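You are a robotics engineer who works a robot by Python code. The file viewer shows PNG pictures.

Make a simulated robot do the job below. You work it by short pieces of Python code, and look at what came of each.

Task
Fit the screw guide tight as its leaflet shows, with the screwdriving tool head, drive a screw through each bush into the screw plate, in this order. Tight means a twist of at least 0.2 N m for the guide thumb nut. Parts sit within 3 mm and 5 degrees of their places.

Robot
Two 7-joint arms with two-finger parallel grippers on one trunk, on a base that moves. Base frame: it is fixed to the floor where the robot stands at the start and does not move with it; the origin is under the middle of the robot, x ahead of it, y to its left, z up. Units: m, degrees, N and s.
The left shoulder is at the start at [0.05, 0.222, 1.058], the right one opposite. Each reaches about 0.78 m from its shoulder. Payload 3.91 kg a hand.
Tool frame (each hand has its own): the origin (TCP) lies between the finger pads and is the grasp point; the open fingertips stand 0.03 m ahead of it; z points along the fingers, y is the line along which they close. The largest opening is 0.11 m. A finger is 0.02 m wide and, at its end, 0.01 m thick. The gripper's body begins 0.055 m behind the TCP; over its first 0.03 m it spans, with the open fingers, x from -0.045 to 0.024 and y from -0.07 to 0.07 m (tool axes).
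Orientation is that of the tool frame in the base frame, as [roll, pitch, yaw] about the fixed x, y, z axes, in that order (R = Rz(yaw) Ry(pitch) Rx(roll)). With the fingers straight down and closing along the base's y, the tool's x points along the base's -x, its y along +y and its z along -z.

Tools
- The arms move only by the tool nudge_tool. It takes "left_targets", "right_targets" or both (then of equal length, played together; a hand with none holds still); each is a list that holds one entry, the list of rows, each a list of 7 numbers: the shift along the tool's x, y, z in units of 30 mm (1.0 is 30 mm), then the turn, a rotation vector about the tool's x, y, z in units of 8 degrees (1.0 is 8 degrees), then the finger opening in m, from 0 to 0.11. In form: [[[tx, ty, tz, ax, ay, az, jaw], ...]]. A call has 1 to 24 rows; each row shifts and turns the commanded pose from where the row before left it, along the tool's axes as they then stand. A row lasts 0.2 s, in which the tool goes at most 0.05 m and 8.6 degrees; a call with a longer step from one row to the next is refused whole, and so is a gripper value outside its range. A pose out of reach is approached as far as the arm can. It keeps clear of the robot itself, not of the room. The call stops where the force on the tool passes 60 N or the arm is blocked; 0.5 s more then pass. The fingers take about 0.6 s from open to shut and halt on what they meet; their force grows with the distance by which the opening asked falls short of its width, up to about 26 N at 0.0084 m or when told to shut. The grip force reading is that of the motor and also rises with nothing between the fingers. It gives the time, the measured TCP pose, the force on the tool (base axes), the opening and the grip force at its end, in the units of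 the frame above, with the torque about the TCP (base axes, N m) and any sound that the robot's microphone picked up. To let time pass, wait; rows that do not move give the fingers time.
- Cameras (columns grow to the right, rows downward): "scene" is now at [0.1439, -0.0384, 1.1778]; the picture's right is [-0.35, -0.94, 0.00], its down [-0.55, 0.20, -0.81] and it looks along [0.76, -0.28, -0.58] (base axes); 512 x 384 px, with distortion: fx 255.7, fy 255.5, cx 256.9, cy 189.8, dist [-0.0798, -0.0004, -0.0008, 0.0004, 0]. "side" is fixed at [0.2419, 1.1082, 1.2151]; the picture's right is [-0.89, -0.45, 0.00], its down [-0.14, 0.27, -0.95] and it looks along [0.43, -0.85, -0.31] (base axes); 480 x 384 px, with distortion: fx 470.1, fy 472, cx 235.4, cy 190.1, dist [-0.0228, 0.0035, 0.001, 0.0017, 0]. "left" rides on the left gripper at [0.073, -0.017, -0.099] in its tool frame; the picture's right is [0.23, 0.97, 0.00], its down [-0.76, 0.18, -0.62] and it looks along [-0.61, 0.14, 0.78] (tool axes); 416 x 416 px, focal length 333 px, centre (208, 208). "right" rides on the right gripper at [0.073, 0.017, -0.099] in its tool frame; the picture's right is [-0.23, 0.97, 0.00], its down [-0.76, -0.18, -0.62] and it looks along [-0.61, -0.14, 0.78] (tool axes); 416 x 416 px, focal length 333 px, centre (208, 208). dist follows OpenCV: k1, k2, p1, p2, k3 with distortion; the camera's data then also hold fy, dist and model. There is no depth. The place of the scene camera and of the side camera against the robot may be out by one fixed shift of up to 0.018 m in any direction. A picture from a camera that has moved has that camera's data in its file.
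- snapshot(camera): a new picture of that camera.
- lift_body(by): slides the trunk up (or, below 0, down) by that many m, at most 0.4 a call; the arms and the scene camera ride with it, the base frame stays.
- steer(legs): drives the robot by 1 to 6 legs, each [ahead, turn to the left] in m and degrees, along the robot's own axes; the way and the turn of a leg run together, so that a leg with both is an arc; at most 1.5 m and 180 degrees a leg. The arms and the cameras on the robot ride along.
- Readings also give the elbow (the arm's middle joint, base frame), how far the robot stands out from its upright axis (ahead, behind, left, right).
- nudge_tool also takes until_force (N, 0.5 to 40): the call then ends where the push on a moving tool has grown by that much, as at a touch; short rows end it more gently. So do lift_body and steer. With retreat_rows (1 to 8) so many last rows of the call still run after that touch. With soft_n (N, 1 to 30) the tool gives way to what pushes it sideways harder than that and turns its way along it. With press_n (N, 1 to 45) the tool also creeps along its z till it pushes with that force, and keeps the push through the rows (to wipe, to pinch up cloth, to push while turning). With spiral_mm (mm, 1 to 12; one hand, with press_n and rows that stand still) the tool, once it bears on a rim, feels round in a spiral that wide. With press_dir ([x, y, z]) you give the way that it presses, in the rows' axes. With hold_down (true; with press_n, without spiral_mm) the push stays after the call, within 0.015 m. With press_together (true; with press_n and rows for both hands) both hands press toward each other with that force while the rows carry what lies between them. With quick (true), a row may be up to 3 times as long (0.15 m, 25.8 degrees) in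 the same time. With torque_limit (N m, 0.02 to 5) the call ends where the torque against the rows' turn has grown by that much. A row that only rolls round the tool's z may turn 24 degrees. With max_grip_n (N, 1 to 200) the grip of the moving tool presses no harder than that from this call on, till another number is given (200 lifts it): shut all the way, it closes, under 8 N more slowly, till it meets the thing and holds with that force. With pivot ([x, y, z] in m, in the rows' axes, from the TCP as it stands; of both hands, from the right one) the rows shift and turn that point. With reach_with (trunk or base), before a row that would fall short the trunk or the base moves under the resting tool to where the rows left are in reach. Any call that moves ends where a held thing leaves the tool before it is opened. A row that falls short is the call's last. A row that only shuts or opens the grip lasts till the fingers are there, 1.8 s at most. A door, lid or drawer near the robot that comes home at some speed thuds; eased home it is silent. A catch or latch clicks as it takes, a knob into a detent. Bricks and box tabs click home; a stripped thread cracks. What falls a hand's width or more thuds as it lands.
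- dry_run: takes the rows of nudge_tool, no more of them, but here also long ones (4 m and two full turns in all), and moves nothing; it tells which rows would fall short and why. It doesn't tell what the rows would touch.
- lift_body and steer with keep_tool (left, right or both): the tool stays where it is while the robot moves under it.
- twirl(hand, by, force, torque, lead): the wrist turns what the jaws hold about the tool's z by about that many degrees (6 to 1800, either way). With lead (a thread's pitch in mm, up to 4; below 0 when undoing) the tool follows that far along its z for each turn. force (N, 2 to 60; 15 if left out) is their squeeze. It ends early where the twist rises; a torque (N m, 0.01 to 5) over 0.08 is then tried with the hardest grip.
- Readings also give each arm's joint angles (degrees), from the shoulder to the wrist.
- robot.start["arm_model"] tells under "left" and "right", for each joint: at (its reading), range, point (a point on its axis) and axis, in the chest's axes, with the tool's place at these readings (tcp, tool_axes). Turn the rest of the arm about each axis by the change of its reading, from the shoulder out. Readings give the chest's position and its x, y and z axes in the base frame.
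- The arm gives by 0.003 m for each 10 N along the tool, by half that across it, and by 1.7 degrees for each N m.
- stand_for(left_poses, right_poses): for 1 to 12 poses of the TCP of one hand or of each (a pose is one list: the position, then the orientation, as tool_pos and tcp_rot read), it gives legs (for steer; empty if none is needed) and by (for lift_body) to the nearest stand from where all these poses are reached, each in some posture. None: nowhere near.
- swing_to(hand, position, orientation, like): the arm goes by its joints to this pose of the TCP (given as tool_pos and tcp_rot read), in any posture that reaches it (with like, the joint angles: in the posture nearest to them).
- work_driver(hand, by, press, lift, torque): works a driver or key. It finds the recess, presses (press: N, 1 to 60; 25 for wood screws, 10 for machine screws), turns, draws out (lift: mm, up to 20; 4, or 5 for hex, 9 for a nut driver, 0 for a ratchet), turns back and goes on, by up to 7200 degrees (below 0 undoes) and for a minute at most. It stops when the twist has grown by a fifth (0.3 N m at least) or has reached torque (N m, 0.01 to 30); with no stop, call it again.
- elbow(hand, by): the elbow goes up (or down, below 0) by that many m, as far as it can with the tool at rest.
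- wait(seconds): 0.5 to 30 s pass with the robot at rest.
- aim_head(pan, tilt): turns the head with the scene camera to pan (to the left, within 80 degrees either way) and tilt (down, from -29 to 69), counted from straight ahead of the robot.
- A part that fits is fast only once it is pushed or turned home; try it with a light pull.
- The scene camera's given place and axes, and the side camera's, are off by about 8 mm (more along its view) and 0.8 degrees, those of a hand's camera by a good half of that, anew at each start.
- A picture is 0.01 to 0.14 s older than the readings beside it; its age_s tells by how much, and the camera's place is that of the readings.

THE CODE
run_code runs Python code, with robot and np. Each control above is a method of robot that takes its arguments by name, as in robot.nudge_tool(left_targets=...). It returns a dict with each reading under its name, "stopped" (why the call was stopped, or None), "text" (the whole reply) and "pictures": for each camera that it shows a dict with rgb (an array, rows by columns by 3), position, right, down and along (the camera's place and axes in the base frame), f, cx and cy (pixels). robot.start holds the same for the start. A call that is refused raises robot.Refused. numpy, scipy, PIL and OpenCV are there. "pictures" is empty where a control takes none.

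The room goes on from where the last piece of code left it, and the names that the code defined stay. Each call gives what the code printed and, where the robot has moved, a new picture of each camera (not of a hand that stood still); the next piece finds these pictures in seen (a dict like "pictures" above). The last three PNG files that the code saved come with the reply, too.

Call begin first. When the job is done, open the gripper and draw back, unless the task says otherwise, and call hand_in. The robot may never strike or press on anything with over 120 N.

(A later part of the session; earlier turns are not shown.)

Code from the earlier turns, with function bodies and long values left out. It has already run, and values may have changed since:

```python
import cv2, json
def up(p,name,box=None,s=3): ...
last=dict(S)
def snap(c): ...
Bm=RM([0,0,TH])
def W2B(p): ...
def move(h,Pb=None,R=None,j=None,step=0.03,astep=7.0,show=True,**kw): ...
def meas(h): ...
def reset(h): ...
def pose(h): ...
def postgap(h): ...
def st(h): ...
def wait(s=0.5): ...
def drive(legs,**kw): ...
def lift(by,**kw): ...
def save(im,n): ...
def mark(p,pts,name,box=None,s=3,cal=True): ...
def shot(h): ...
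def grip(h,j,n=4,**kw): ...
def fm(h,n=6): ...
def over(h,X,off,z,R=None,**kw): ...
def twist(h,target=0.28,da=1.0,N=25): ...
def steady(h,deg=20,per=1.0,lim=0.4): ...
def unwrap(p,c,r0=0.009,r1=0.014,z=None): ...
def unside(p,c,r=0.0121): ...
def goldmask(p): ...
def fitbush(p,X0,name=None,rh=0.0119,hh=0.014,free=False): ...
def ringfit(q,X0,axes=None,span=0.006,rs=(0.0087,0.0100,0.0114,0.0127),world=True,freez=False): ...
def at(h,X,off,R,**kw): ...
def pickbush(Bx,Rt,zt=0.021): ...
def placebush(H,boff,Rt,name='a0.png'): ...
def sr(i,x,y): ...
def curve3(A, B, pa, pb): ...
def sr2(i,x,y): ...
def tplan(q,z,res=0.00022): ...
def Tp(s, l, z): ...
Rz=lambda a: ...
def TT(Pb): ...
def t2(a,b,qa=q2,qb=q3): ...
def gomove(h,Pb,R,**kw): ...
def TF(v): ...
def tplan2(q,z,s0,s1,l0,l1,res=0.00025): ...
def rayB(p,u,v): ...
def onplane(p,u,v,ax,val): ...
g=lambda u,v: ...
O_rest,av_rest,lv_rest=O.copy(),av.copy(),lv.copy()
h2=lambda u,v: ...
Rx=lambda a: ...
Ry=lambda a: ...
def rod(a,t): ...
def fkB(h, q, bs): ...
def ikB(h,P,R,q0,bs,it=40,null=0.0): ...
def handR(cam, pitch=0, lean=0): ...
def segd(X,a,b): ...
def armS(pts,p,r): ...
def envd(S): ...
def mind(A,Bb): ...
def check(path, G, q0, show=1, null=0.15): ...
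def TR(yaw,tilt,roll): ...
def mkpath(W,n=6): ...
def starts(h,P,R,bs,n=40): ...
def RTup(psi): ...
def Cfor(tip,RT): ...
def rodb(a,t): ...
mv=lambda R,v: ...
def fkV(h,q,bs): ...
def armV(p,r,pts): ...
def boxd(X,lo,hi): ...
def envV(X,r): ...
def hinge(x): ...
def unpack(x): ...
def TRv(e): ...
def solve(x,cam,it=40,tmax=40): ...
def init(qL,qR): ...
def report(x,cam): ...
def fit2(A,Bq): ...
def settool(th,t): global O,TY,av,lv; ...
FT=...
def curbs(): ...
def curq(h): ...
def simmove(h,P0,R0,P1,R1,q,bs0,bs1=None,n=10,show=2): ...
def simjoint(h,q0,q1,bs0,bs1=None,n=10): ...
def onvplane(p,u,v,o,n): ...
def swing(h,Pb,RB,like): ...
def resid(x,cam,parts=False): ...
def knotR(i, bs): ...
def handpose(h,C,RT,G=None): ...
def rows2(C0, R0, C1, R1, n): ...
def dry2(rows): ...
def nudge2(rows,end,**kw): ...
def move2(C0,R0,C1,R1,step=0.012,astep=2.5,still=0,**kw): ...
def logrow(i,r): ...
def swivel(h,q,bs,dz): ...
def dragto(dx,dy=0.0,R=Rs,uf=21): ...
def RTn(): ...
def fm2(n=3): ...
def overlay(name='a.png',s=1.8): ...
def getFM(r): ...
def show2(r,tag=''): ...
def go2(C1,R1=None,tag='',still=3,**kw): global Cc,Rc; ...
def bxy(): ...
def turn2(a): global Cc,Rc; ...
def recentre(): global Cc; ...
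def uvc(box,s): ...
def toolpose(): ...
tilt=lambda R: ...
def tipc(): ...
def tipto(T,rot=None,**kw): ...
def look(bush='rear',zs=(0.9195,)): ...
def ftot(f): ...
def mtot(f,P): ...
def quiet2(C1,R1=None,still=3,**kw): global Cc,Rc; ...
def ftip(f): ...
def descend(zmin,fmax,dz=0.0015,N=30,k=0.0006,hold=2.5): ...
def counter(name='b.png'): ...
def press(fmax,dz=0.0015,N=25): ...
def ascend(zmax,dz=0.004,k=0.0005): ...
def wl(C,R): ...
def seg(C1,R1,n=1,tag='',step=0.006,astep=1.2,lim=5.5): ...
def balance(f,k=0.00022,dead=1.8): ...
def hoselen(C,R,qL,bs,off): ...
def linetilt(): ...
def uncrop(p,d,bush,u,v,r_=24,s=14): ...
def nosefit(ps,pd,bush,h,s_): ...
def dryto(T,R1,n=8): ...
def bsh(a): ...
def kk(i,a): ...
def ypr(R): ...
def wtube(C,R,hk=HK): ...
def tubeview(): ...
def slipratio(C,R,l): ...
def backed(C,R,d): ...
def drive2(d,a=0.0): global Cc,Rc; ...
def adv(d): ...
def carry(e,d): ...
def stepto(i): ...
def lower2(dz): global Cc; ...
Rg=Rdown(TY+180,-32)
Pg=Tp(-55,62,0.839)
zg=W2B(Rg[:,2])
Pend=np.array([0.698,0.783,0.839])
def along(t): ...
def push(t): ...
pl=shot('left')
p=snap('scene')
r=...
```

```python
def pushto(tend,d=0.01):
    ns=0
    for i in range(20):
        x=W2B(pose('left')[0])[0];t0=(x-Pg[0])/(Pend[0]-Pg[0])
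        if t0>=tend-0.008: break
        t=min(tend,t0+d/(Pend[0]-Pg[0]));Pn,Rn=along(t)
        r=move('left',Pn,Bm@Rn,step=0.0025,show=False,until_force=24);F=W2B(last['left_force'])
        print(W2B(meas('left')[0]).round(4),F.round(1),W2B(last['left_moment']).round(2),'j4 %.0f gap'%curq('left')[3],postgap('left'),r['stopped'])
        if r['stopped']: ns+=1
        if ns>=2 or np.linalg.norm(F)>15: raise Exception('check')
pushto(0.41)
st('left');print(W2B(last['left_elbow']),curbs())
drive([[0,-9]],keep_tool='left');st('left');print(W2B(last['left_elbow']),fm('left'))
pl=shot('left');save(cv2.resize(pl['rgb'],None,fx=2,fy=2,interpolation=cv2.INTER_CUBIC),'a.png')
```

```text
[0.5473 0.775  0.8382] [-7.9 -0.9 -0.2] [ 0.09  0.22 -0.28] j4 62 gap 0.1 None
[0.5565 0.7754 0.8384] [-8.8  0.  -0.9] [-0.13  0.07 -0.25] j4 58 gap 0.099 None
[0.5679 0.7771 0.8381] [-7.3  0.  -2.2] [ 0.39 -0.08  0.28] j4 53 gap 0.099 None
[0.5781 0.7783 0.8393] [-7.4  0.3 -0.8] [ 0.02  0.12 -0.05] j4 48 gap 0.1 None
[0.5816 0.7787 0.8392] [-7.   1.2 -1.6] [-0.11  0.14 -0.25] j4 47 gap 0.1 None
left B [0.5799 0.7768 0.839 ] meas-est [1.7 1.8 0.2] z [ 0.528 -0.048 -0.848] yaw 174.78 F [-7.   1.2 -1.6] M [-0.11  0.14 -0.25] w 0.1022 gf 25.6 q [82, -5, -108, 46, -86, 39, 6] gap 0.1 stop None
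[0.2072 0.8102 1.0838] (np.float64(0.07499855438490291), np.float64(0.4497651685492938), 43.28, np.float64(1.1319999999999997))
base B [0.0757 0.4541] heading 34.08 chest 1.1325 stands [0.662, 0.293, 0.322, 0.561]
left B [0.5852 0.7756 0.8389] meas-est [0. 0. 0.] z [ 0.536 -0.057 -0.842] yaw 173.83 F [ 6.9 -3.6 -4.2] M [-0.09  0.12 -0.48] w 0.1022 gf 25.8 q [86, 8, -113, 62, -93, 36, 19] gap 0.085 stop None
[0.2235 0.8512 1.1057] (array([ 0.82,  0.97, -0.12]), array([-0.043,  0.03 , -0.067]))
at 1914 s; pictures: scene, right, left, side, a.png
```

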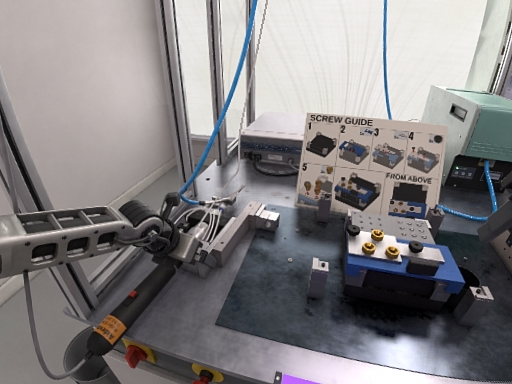

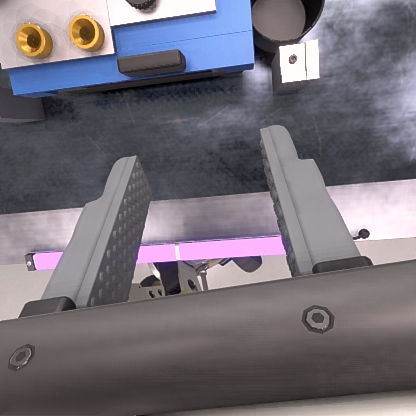

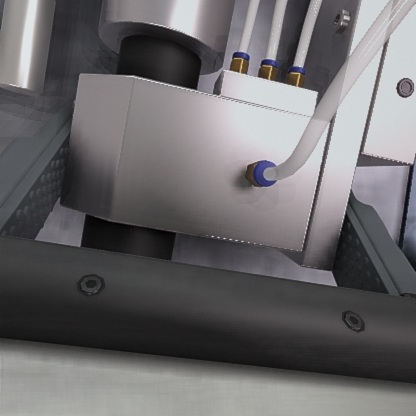

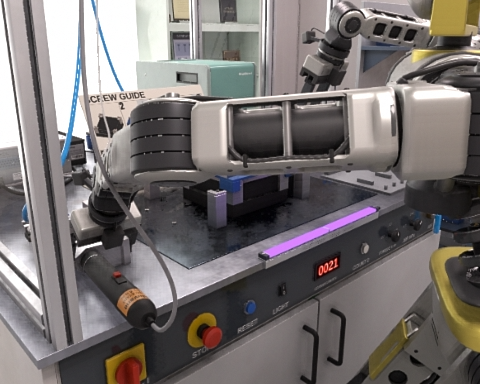

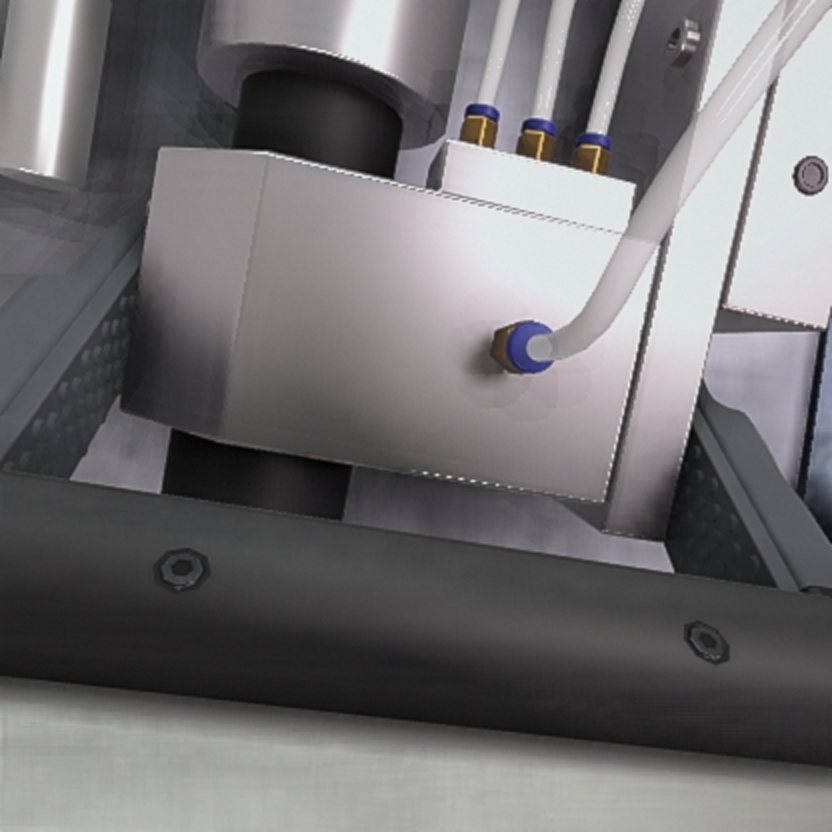

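```python
pushto(0.66)
st('left')
drive([[0,-7]],keep_tool='left');st('left');print(W2B(last['left_elbow']),fm('left'))
pl=shot('left');save(cv2.resize(pl['rgb'],None,fx=2,fy=2,interpolation=cv2.INTER_CUBIC),'a.png')
p=snap('scene');up(p,'b.png',(60,100,340,360),4)
```

```text
[0.5926 0.7755 0.8392] [-9.4  0.5 -0.1] [-0.21 -0.07 -0.46] j4 58 gap 0.086 None
[0.6029 0.7778 0.8376] [-12.2  -0.1   2.7] [-0.4   0.3  -0.76] j4 53 gap 0.088 None
[0.6127 0.7782 0.8388] [-14.5   0.3   2.6] [-0.19 -0.05 -0.74] j4 48 gap 0.092 None
[0.6216 0.7797 0.8385] [-8.1 -0.2 -0.5] [0.17 0.23 0.13] j4 42 gap 0.097 None
[0.6303 0.7789 0.8388] [-6.4 -1.5 -0.4] [ 0.59 -0.15  0.36] j4 37 gap 0.102 None
left B [0.6299 0.7792 0.839 ] meas-est [ 0.4 -0.4 -0.2] z [ 0.527 -0.055 -0.848] yaw 174.10 F [-6.4 -1.5 -0.4] M [ 0.59 -0.15  0.36] w 0.102 gf 26.6 q [80, -2, -106, 36, -83, 41, 0] gap 0.102 stop None
base B [0.0758 0.45  ] heading 26.98 chest 1.1322 stands [0.699, 0.293, 0.329, 0.561]
left B [0.6353 0.7738 0.8392] meas-est [0. 0. 0.] z [ 0.534 -0.056 -0.843] yaw 173.93 F [ 6.3 -4.2 -1.6] M [ 0.2   0.   -0.12] w 0.102 gf 26.6 q [84, 10, -110, 52, -89, 37, 13] gap 0.082 stop None
[0.2668 0.8353 1.0917] (array([ 2.09,  0.05, -0.05]), array([-0.017,  0.02 , -0.062]))
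at 1926 s; pictures: scene, right, left, side, a.png, b.png
```

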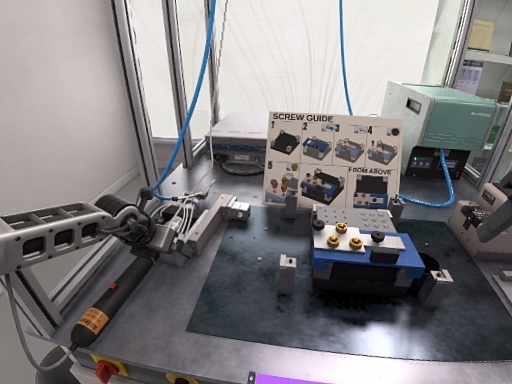

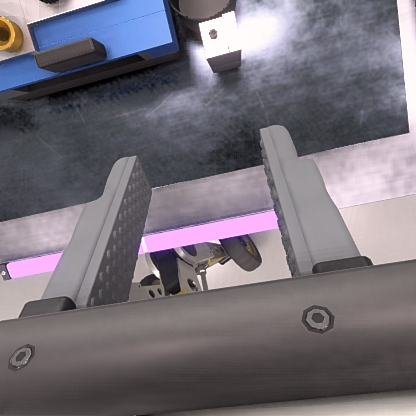

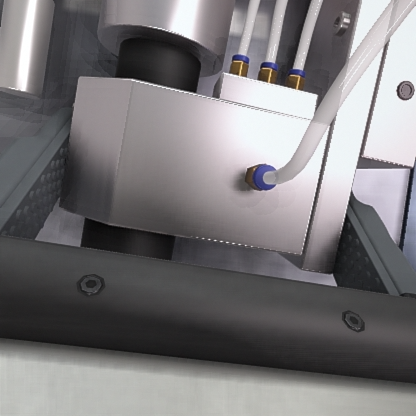

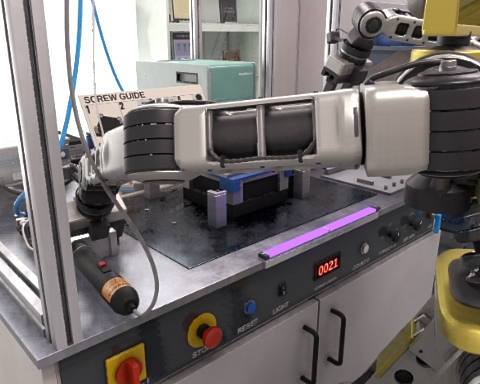

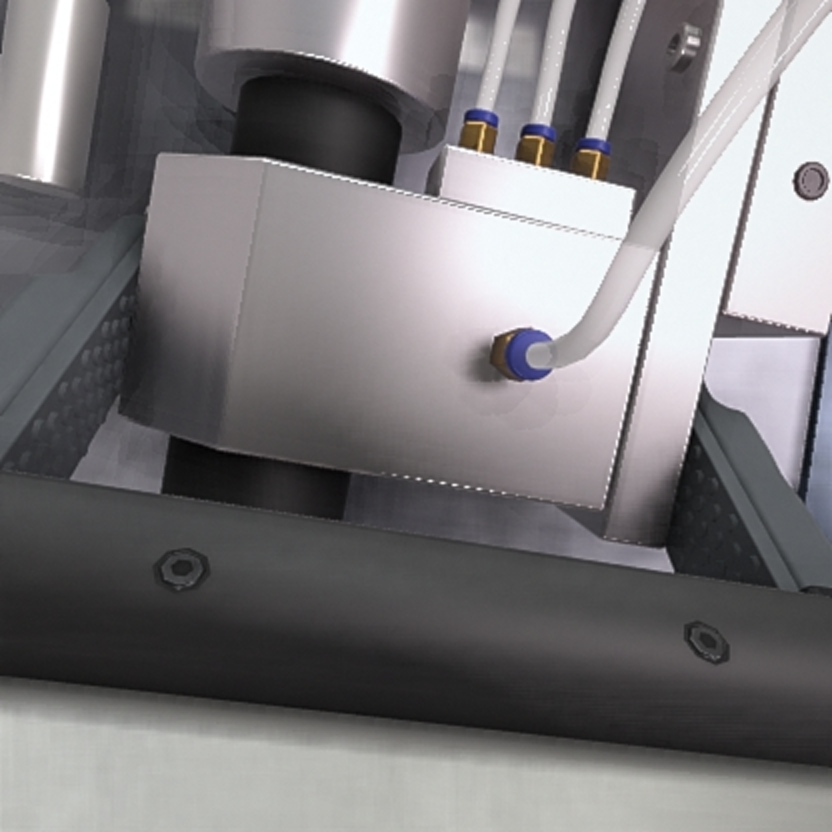

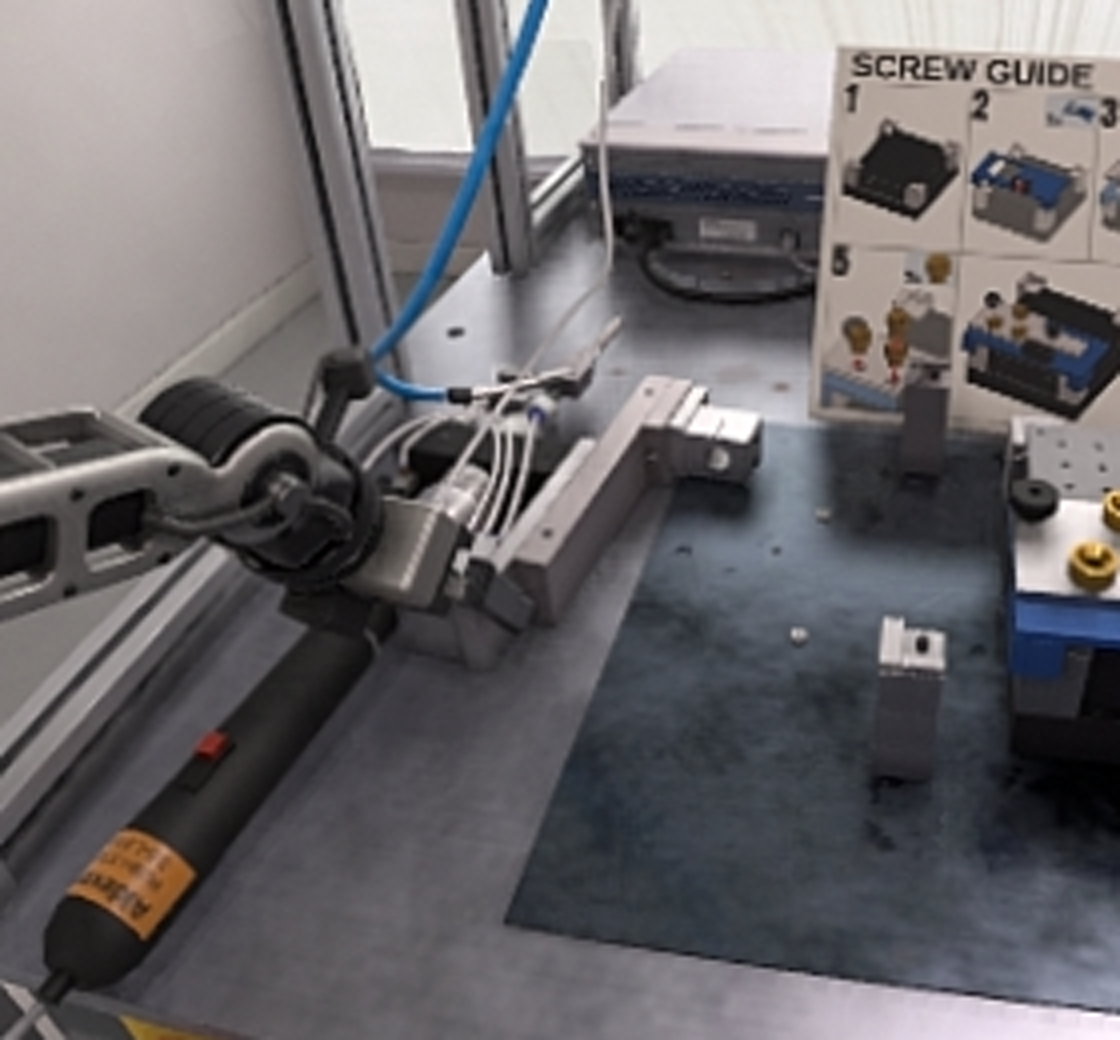

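```python
pushto(0.85)
drive([[0,-7]],keep_tool='left');st('left');print(W2B(last['left_elbow']),fm('left'))
if postgap('left')>0.068: pushto(1.02)
st('left')
pl=shot('left');save(cv2.resize(pl['rgb'],None,fx=2,fy=2,interpolation=cv2.INTER_CUBIC),'a.png')
p=snap('scene');up(p,'b.png',(40,100,320,360),4)
```

```text
(reset)
[0.6407 0.7793 0.8384] [-9.9 -1.6  0.4] [-0.49  0.22 -0.65] j4 47 gap 0.083 None
[0.6506 0.7818 0.8394] [-8.  -2.1 -0.4] [-0.12 -0.13 -0.14] j4 41 gap 0.09 None
[0.6602 0.7837 0.8382] [-7.8  0.4 -1. ] [-0.24  0.24 -0.51] j4 34 gap 0.099 None
[0.6683 0.782  0.8386] [-8.3  1.3 -0.9] [-0.26  0.67 -0.39] j4 26 gap 0.109 None
base B [0.0741 0.4473] heading 19.78 chest 1.1323 stands [0.724, 0.293, 0.346, 0.561]
left B [0.6743 0.7771 0.8381] meas-est [0. 0. 0.] z [ 0.537 -0.061 -0.842] yaw 173.33 F [ 5.  -7.7 -1.3] M [ 0.14 -0.29 -0.24] w 0.102 gf 26.1 q [82, 14, -107, 46, -86, 38, 7] gap 0.08 stop None
[0.3021 0.8265 1.0912] (array([-1.18, -0.76, -0.01]), array([-0.011, -0.008, -0.04 ]))
[0.6806 0.7813 0.8378] [-6.9 -2.8 -0.6] [ 0.3   0.02 -0.19] j4 40 gap 0.087 None
[0.6908 0.7829 0.8379] [-7.  -3.   0.2] [ 1.   -0.04  0.67] j4 31 gap 0.099 None
[0.7023 0.7869 0.839 ] [-6.4 -2.8  0.6] [1.19 0.34 0.76] j4 17 gap 0.118 None
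left B [0.702  0.7841 0.839 ] meas-est [ 0.3  2.8 -0. ] z [ 0.525 -0.065 -0.849] yaw 172.94 F [-6.4 -2.8  0.6] M [1.19 0.34 0.76] w 0.102 gf 26.0 q [78, 0, -98, 16, -77, 45, -14] gap 0.118 stop None
at 1941 s; pictures: scene, right, left, side, a.png, b.png
```

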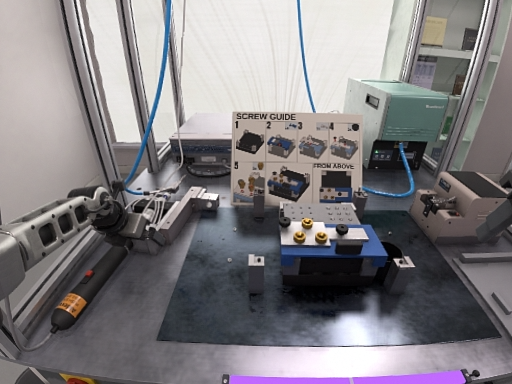

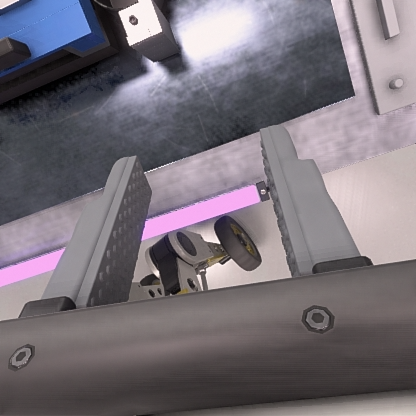

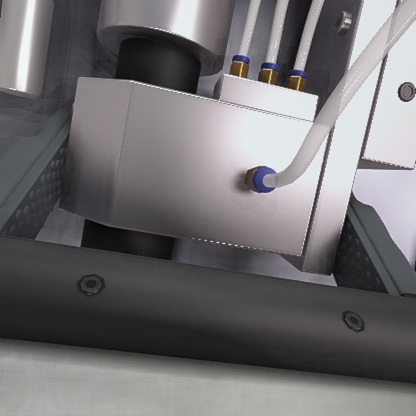

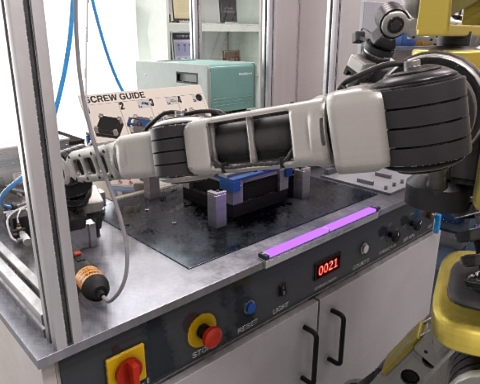

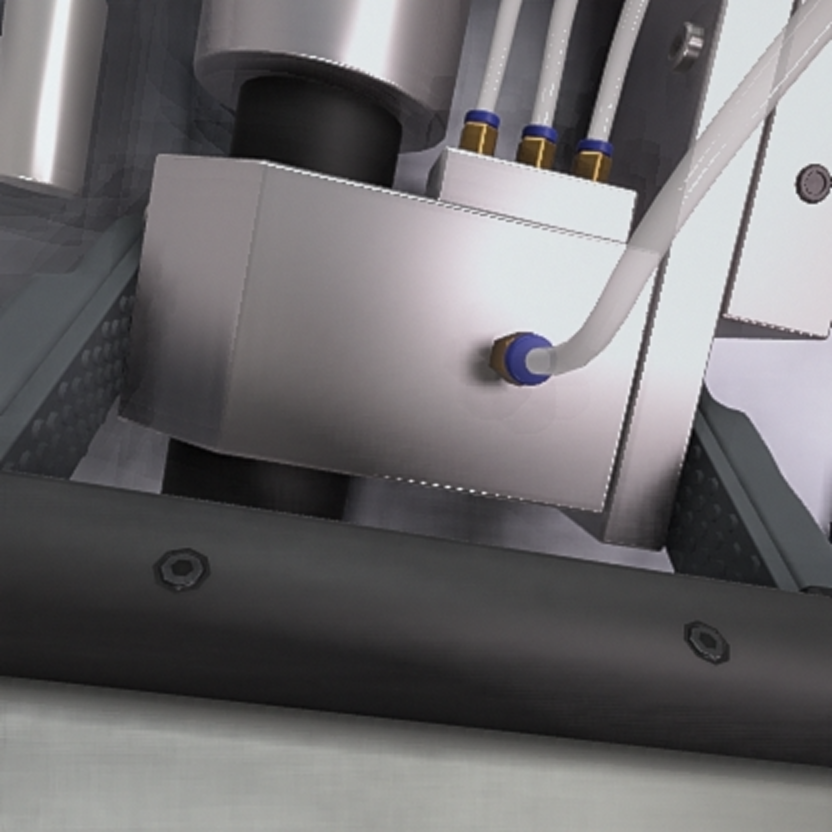

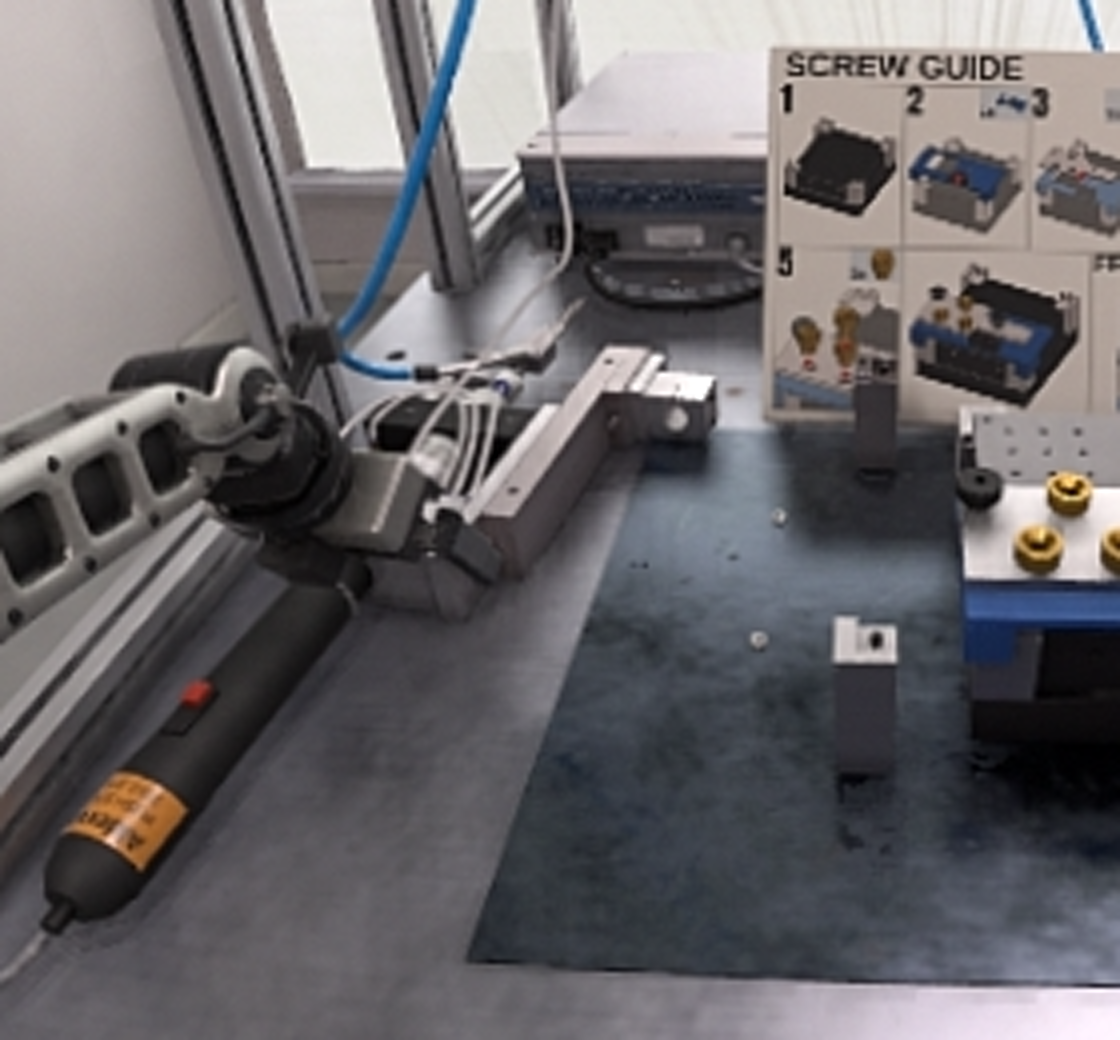

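```python
P_,R_=pose('left');P_=W2B(P_)
r=move('left',P_+[-0.001,0.001,0],R_);print(fm('left'))
r=grip('left',0.11,n=5);print(fm('left'));reset('left')
P_,R_=pose('left');P_=W2B(P_);zl=W2B(R_[:,2])
q=simmove('left',P_,Bm.T@R_,P_-zl*0.06+[0,0,0.02],Bm.T@R_,curq('left'),curbs(),show=5)
r=gomove('left',P_-zl*0.035+[0,0,0.005],R_,until_force=8,step=0.006);print(r['stopped'])
if not r['stopped']: r=gomove('left',P_-zl*0.06+[0,0,0.02],R_,until_force=8,step=0.008);print(r['stopped'])
pl=shot('left');mark(pl,[np.array([O_rest[0],O_rest[1],0])+av_rest*v[0]/1000+lv_rest*v[1]/1000+[0,0,v[2]] for v in FT.values()],'a.png',s=2.2)
```

```text
left B [0.701  0.7851 0.839 ] meas-est [1.3 1.8 0. ] z [ 0.525 -0.065 -0.849] yaw 172.94 F [ 2.2  1.4 -2.7] M [ 0.07  0.27 -0.26] w 0.102 gf 26.3 q [78, 1, -99, 19, -77, 44, -12] gap 0.114 stop None
(array([ 0.84,  1.36, -5.4 ]), array([ 0.044,  0.205, -0.253]))
left B [0.701  0.7851 0.839 ] meas-est [-1.1  0.9  1.2] z [ 0.525 -0.065 -0.849] yaw 172.94 F [-0.1 -0.5  0.5] M [ 0.02 -0.   -0.04] w 0.1101 gf 0.2 q [78, 1, -99, 18, -77, 44, -13] gap 0.116 stop None
(array([-0.06,  0.13, -0.15]), array([ 0.014, -0.013,  0.008]))
   [  85   13 -104   42  -83   45    2] 0.000 elb [0.31 0.82 1.1 ] env 0.022 cab -0.025
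   [  91   19 -106   54  -85   46    9] 0.000 elb [0.29 0.85 1.13] env 0.011 cab -0.016
left B [0.683  0.7884 0.8751] meas-est [1.3 0.  0. ] z [ 0.525 -0.062 -0.849] yaw 173.13 F [ 0.7 -0.6  0.5] M [ 0.01  0.03 -0.05] w 0.1101 gf 0.1 q [85, 13, -104, 42, -83, 43, 3] gap 0.079 stop None
   elbow [0.302 0.825 1.103]
None
left B [0.6687 0.7899 0.9112] meas-est [ 0.  -0.1 -0.3] z [ 0.524 -0.062 -0.85 ] yaw 173.08 F [0.2 0.4 0.1] M [-0.01  0.01  0.04] w 0.1101 gf 0.0 q [90, 18, -105, 53, -85, 46, 9] gap 0.064 stop None
   elbow [0.291 0.849 1.129]
None
at 1955 s; pictures: scene, left, side, a.png
```

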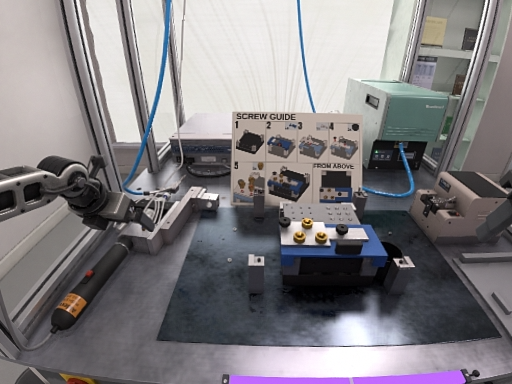

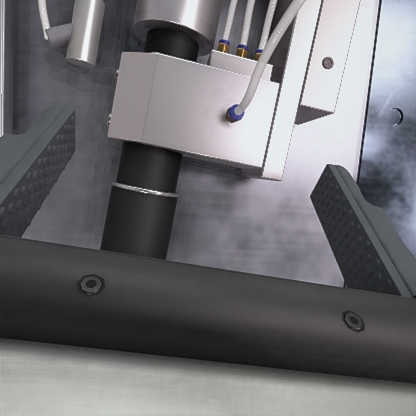

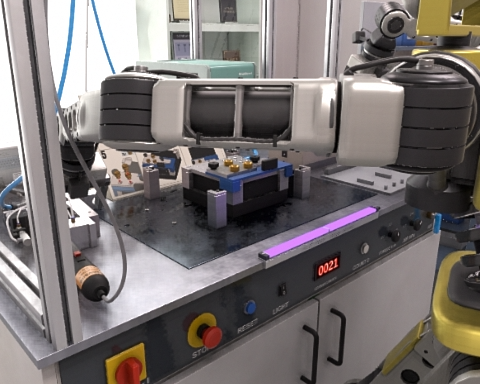

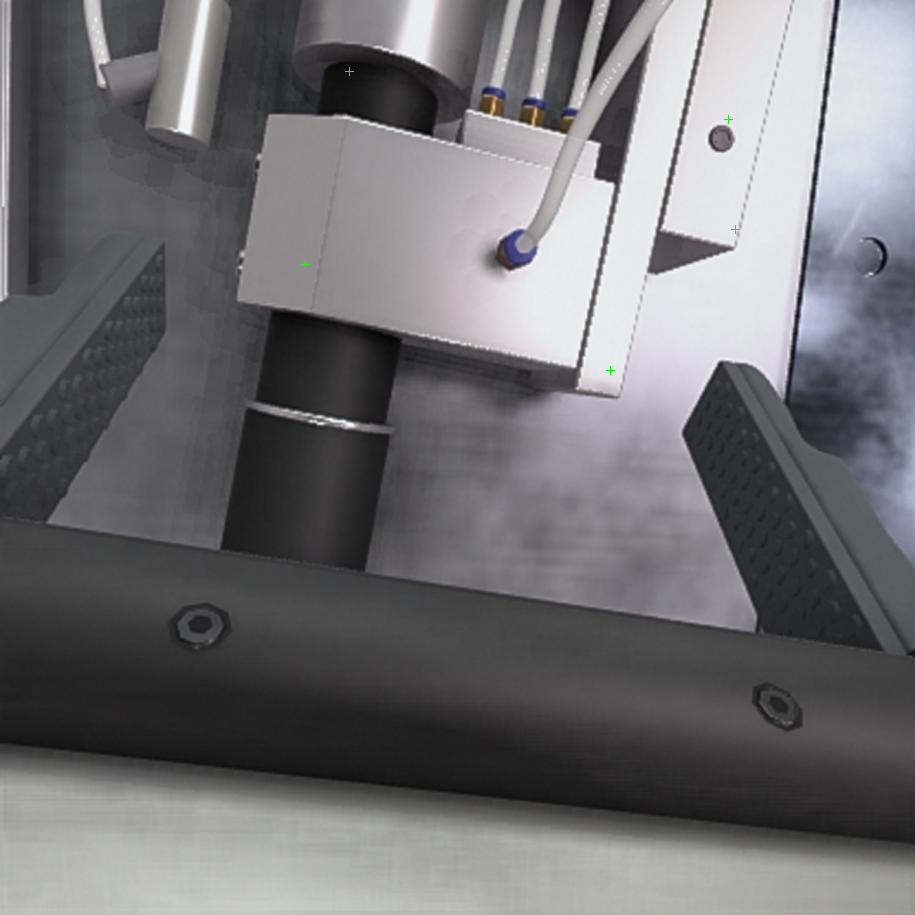

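```python
r=grip('left',0.03,n=3);st('right');print(W2B(last['right_elbow']))
drive([[-0.07,0]],until_force=8);st('left')
r=lift(0.05);st('left')
drive([[-0.08,0]],until_force=8);st('left');st('right')
r=robot.aim_head(pan=12,tilt=25);p=snap('scene');save(cv2.resize(p['rgb'],None,fx=2.2,fy=2.2,interpolation=cv2.INTER_CUBIC),'a.png')
```

```text
left B [0.6687 0.7899 0.9112] meas-est [ 0.1 -0.  -0.6] z [ 0.524 -0.062 -0.85 ] yaw 173.08 F [0.7 0.5 0.9] M [-0.    0.01 -0.01] w 0.03 gf 0.0 q [90, 18, -105, 53, -85, 46, 9] gap 0.064 stop None
right B [0.4583 0.1592 1.0738] meas-est [-0.8  0.6  0.7] z [ 0.415 -0.06  -0.908] yaw 172.20 F [ 0.4 -0.7  0.6] M [-0.01  0.01  0.03] w 0.0501 gf 0.0 q [68, 119, -42, 141, 97, -84, -123] gap 0.3 stop None
[ 0.1831 -0.0316  1.1928]
base B [0.0115 0.4266] heading 20.48 chest 1.1312 stands [0.706, 0.293, 0.37, 0.56]
left B [0.6022 0.7655 0.9117] meas-est [0. 0. 0.] z [ 0.528 -0.059 -0.847] yaw 173.39 F [-0.7  0.6  0.4] M [-0.02 -0.02  0.  ] w 0.03 gf 0.0 q [90, 18, -105, 53, -85, 46, 9] gap 0.1 stop None
base B [0.0118 0.4267] heading 20.48 chest 1.1793 stands [0.707, 0.293, 0.37, 0.561]
left B [0.603  0.765  0.9615] meas-est [0. 0. 0.] z [ 0.528 -0.059 -0.847] yaw 173.39 F [-0.7  0.3 -0.5] M [ 0.02 -0.    0.03] w 0.03 gf 0.0 q [90, 18, -105, 53, -85, 46, 9] gap 0.098 stop None
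base B [-0.0633  0.3983] heading 20.38 chest 1.1799 stands [0.706, 0.293, 0.37, 0.561]
left B [0.5278 0.7378 0.962 ] meas-est [0. 0. 0.] z [ 0.528 -0.059 -0.847] yaw 173.39 F [0.1 1.  0.3] M [-0.01 -0.01  0.01] w 0.03 gf 0.0 q [90, 18, -105, 53, -85, 46, 9] gap 0.139 stop None
right B [0.3158 0.1085 1.1238] meas-est [0. 0. 0.] z [ 0.417 -0.061 -0.907] yaw 172.10 F [-0.7  0.2  0.2] M [-0.04  0.01 -0.01] w 0.0501 gf 0.0 q [68, 118, -42, 141, 98, -85, -123] gap 0.364 stop None
at 1963 s; pictures: scene, right, left, side, a.png
```

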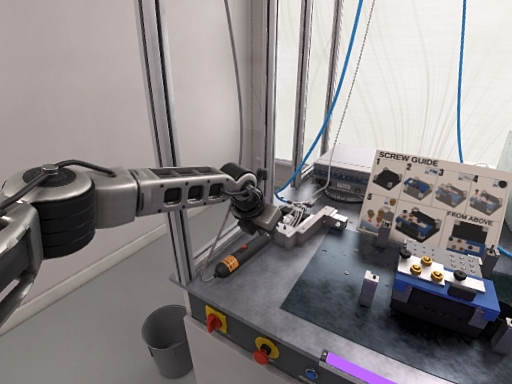

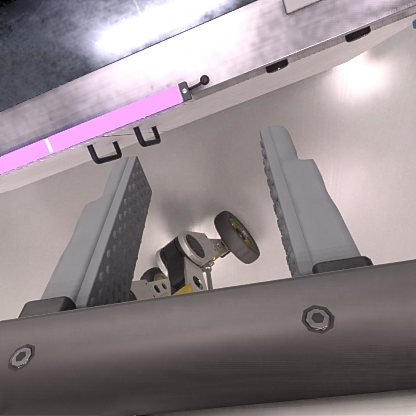

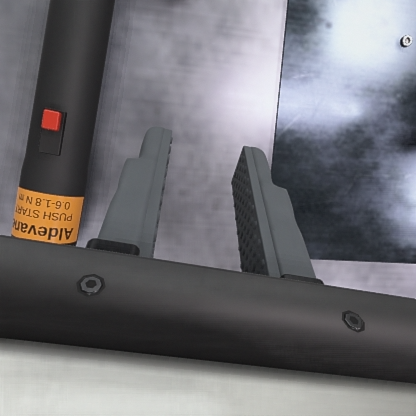

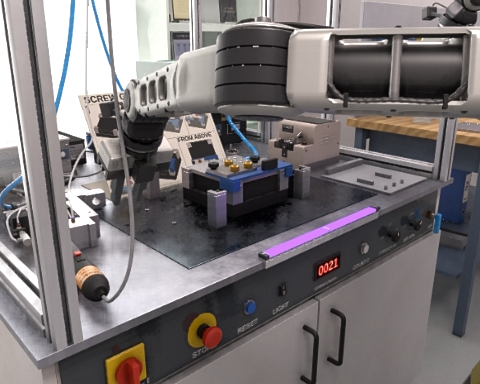

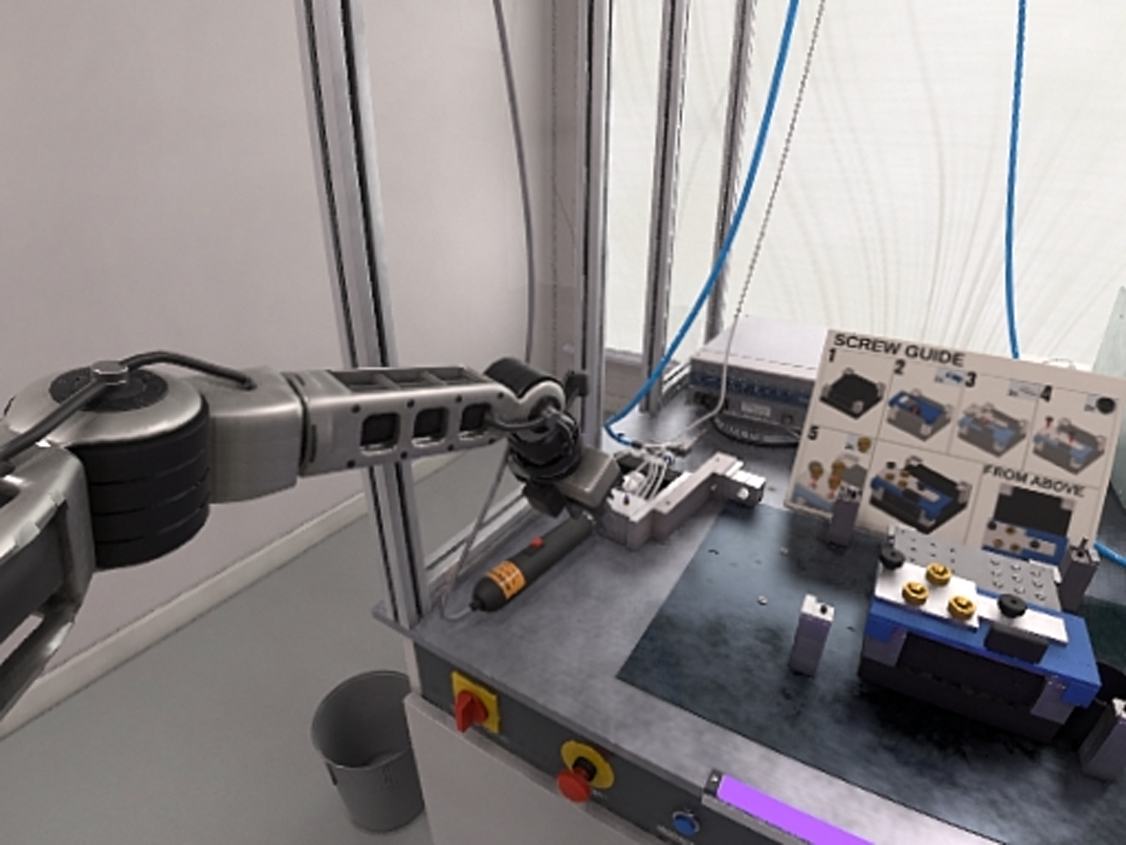

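```python
P_,R_=pose('left')
r=gomove('left',[0.51,0.62,1.0],R_,until_force=7);print(r['stopped'])
drive([[-0.16,0]],until_force=8);st('left')
r=grip('left',0.09,n=3);r=grip('right',0.09,n=3)
r=robot.aim_head(pan=-14,tilt=25);p=snap('scene');save(cv2.resize(p['rgb'],None,fx=2.2,fy=2.2,interpolation=cv2.INTER_CUBIC),'a.png')
pd=snap('side');p0=robot.start['pictures']['side']
save(np.hstack([cv2.resize(x['rgb'],None,fx=1.7,fy=1.7,interpolation=cv2.INTER_CUBIC) for x in (p0,pd)]),'b.png')
```

```text
left B [0.5104 0.6204 1.    ] meas-est [0.4 0.4 0. ] z [ 0.528 -0.059 -0.847] yaw 173.39 F [-0.1 -1.   0.8] M [-0.02  0.02  0.04] w 0.03 gf 0.0 q [98, 12, -108, 69, -94, 50, 35] gap 0.223 stop None
   elbow [0.162 0.77  1.213]
None
base B [-0.2174  0.3439] heading 20.18 chest 1.1802 stands [0.649, 0.293, 0.341, 0.561]
left B [0.3595 0.5643 1.0002] meas-est [0. 0. 0.] z [ 0.528 -0.06  -0.847] yaw 173.33 F [-0.8  0.3  0.1] M [-0.01 -0.   -0.05] w 0.03 gf 0.1 q [98, 12, -108, 69, -94, 50, 35] gap 0.345 stop None
left B [0.3595 0.5643 1.0002] meas-est [-0.2  0.2  0.1] z [ 0.528 -0.06  -0.847] yaw 173.33 F [-0.5  0.1 -0.5] M [0.   0.   0.03] w 0.0895 gf 0.1 q [98, 12, -108, 69, -94, 50, 35] gap 0.345 stop None
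right B [0.1659 0.0527 1.1233] meas-est [-0.3 -0.1  0.1] z [ 0.416 -0.062 -0.907] yaw 172.05 F [ 0.5 -0.  -0.2] M [ 0.   -0.01  0.  ] w 0.0901 gf 0.1 q [68, 118, -42, 141, 98, -85, -123] gap 0.433 stop None
at 1976 s; pictures: scene, right, left, side, a.png, b.png
```

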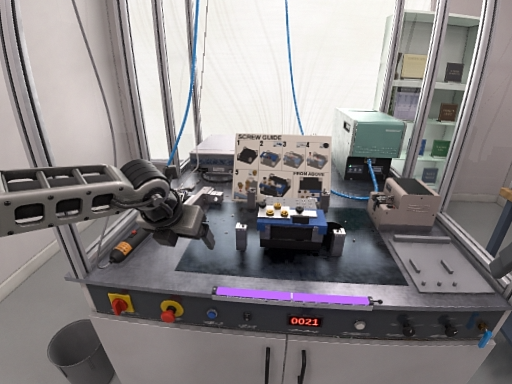

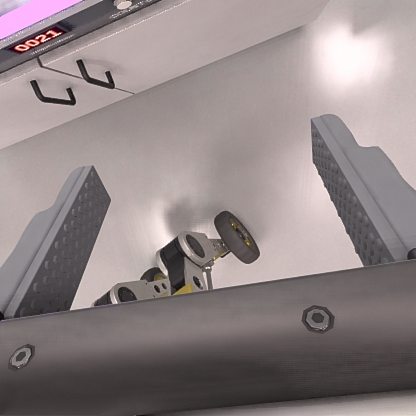

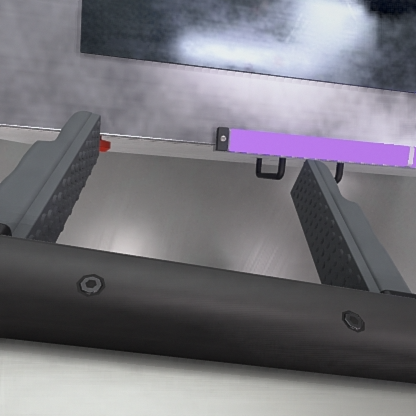

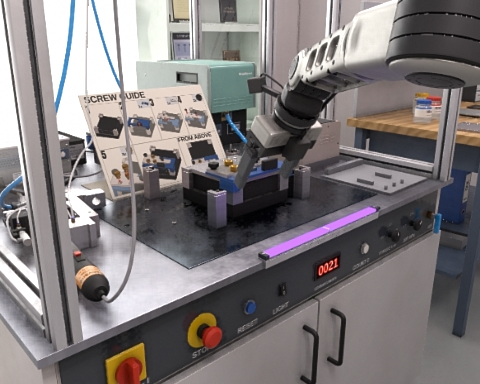

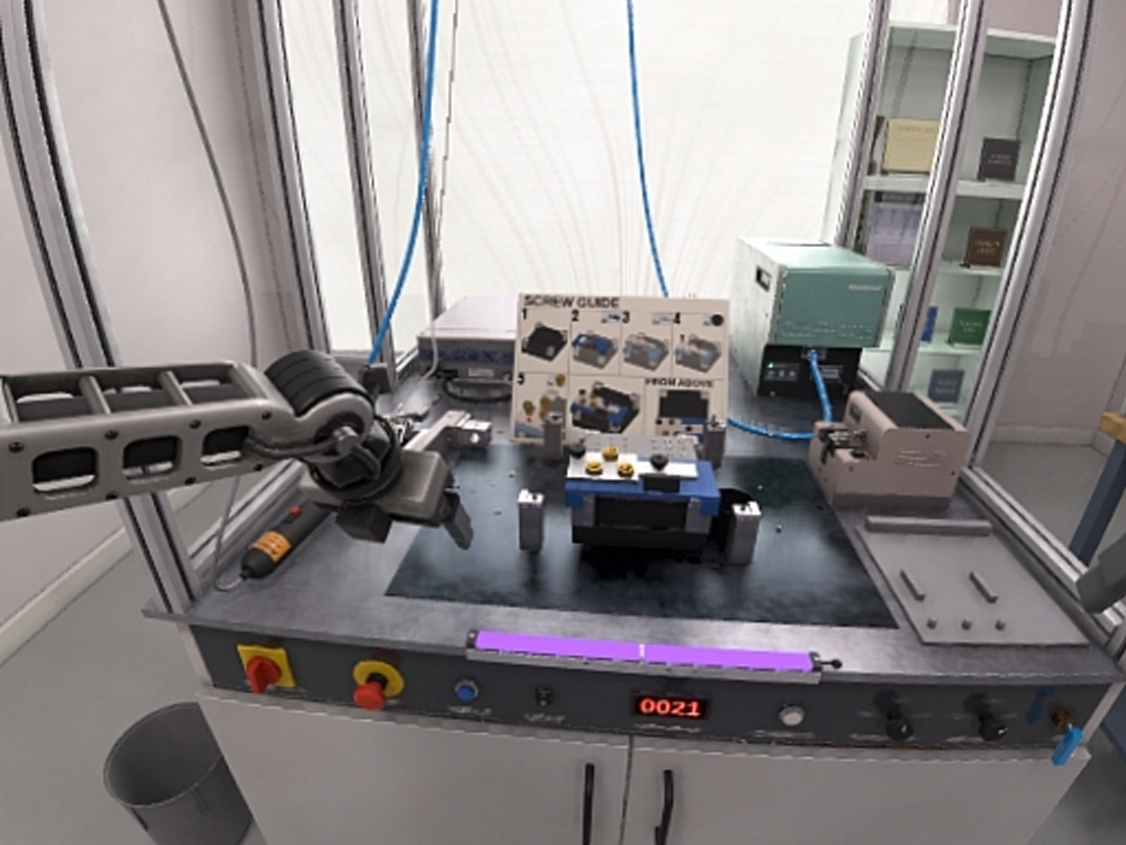

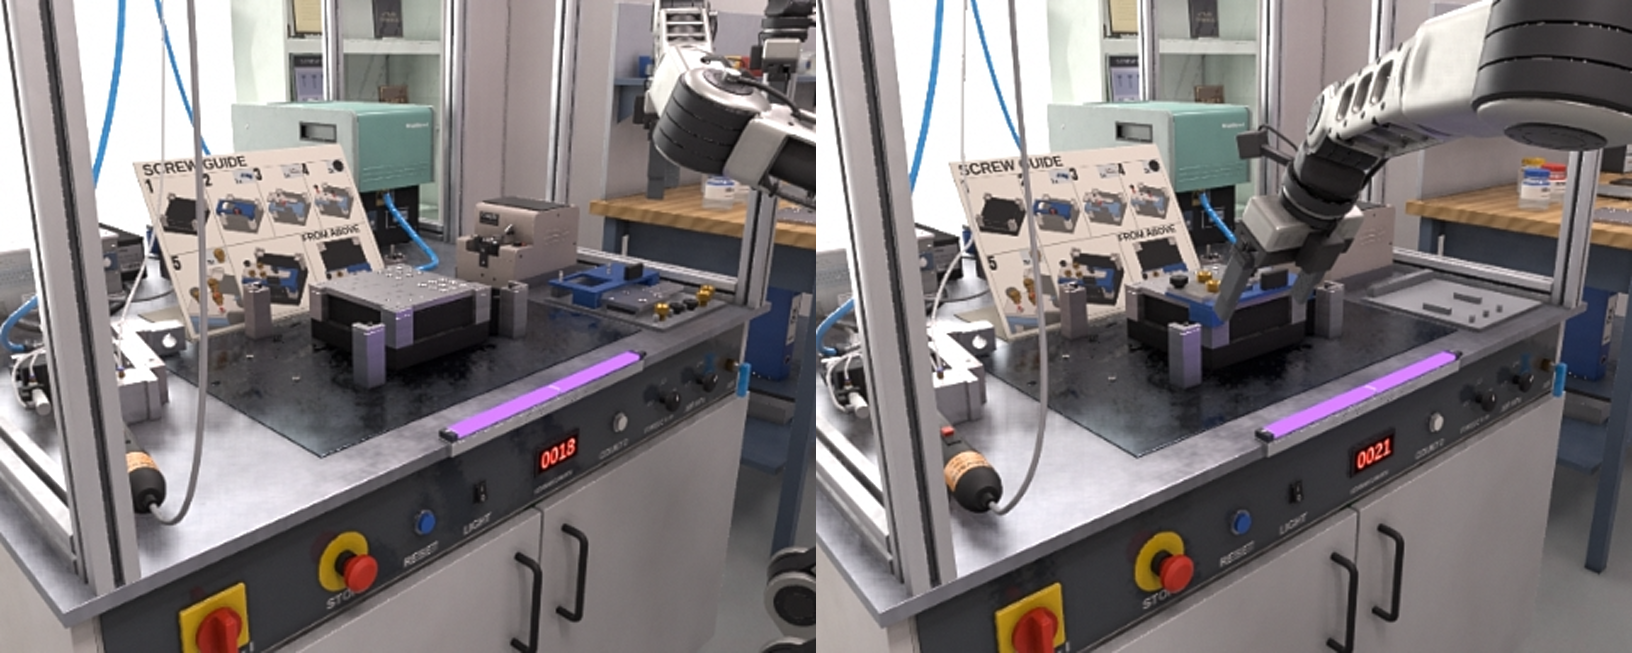

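```python
P_,R_=pose('left')
r=gomove('left',[0.26,0.58,1.10],R_)
r=wait(2)
pd=snap('side');up(pd,'a.png',(160,125,330,235),7)
p=snap('scene');up(p,'b.png',(215,125,365,265),7)
```

```text
left B [0.2596 0.5799 1.0999] meas-est [-0.4 -0.1 -0.1] z [ 0.529 -0.06  -0.847] yaw 173.38 F [-0.7 -0.9 -0.1] M [-0.03  0.02  0.02] w 0.0895 gf 0.1 q [113, 30, -104, 98, -93, 60, 45] gap 0.385 stop None
   elbow [-0.058  0.78   1.282]
at 1979 s; pictures: scene, left, side, a.png, b.png
```

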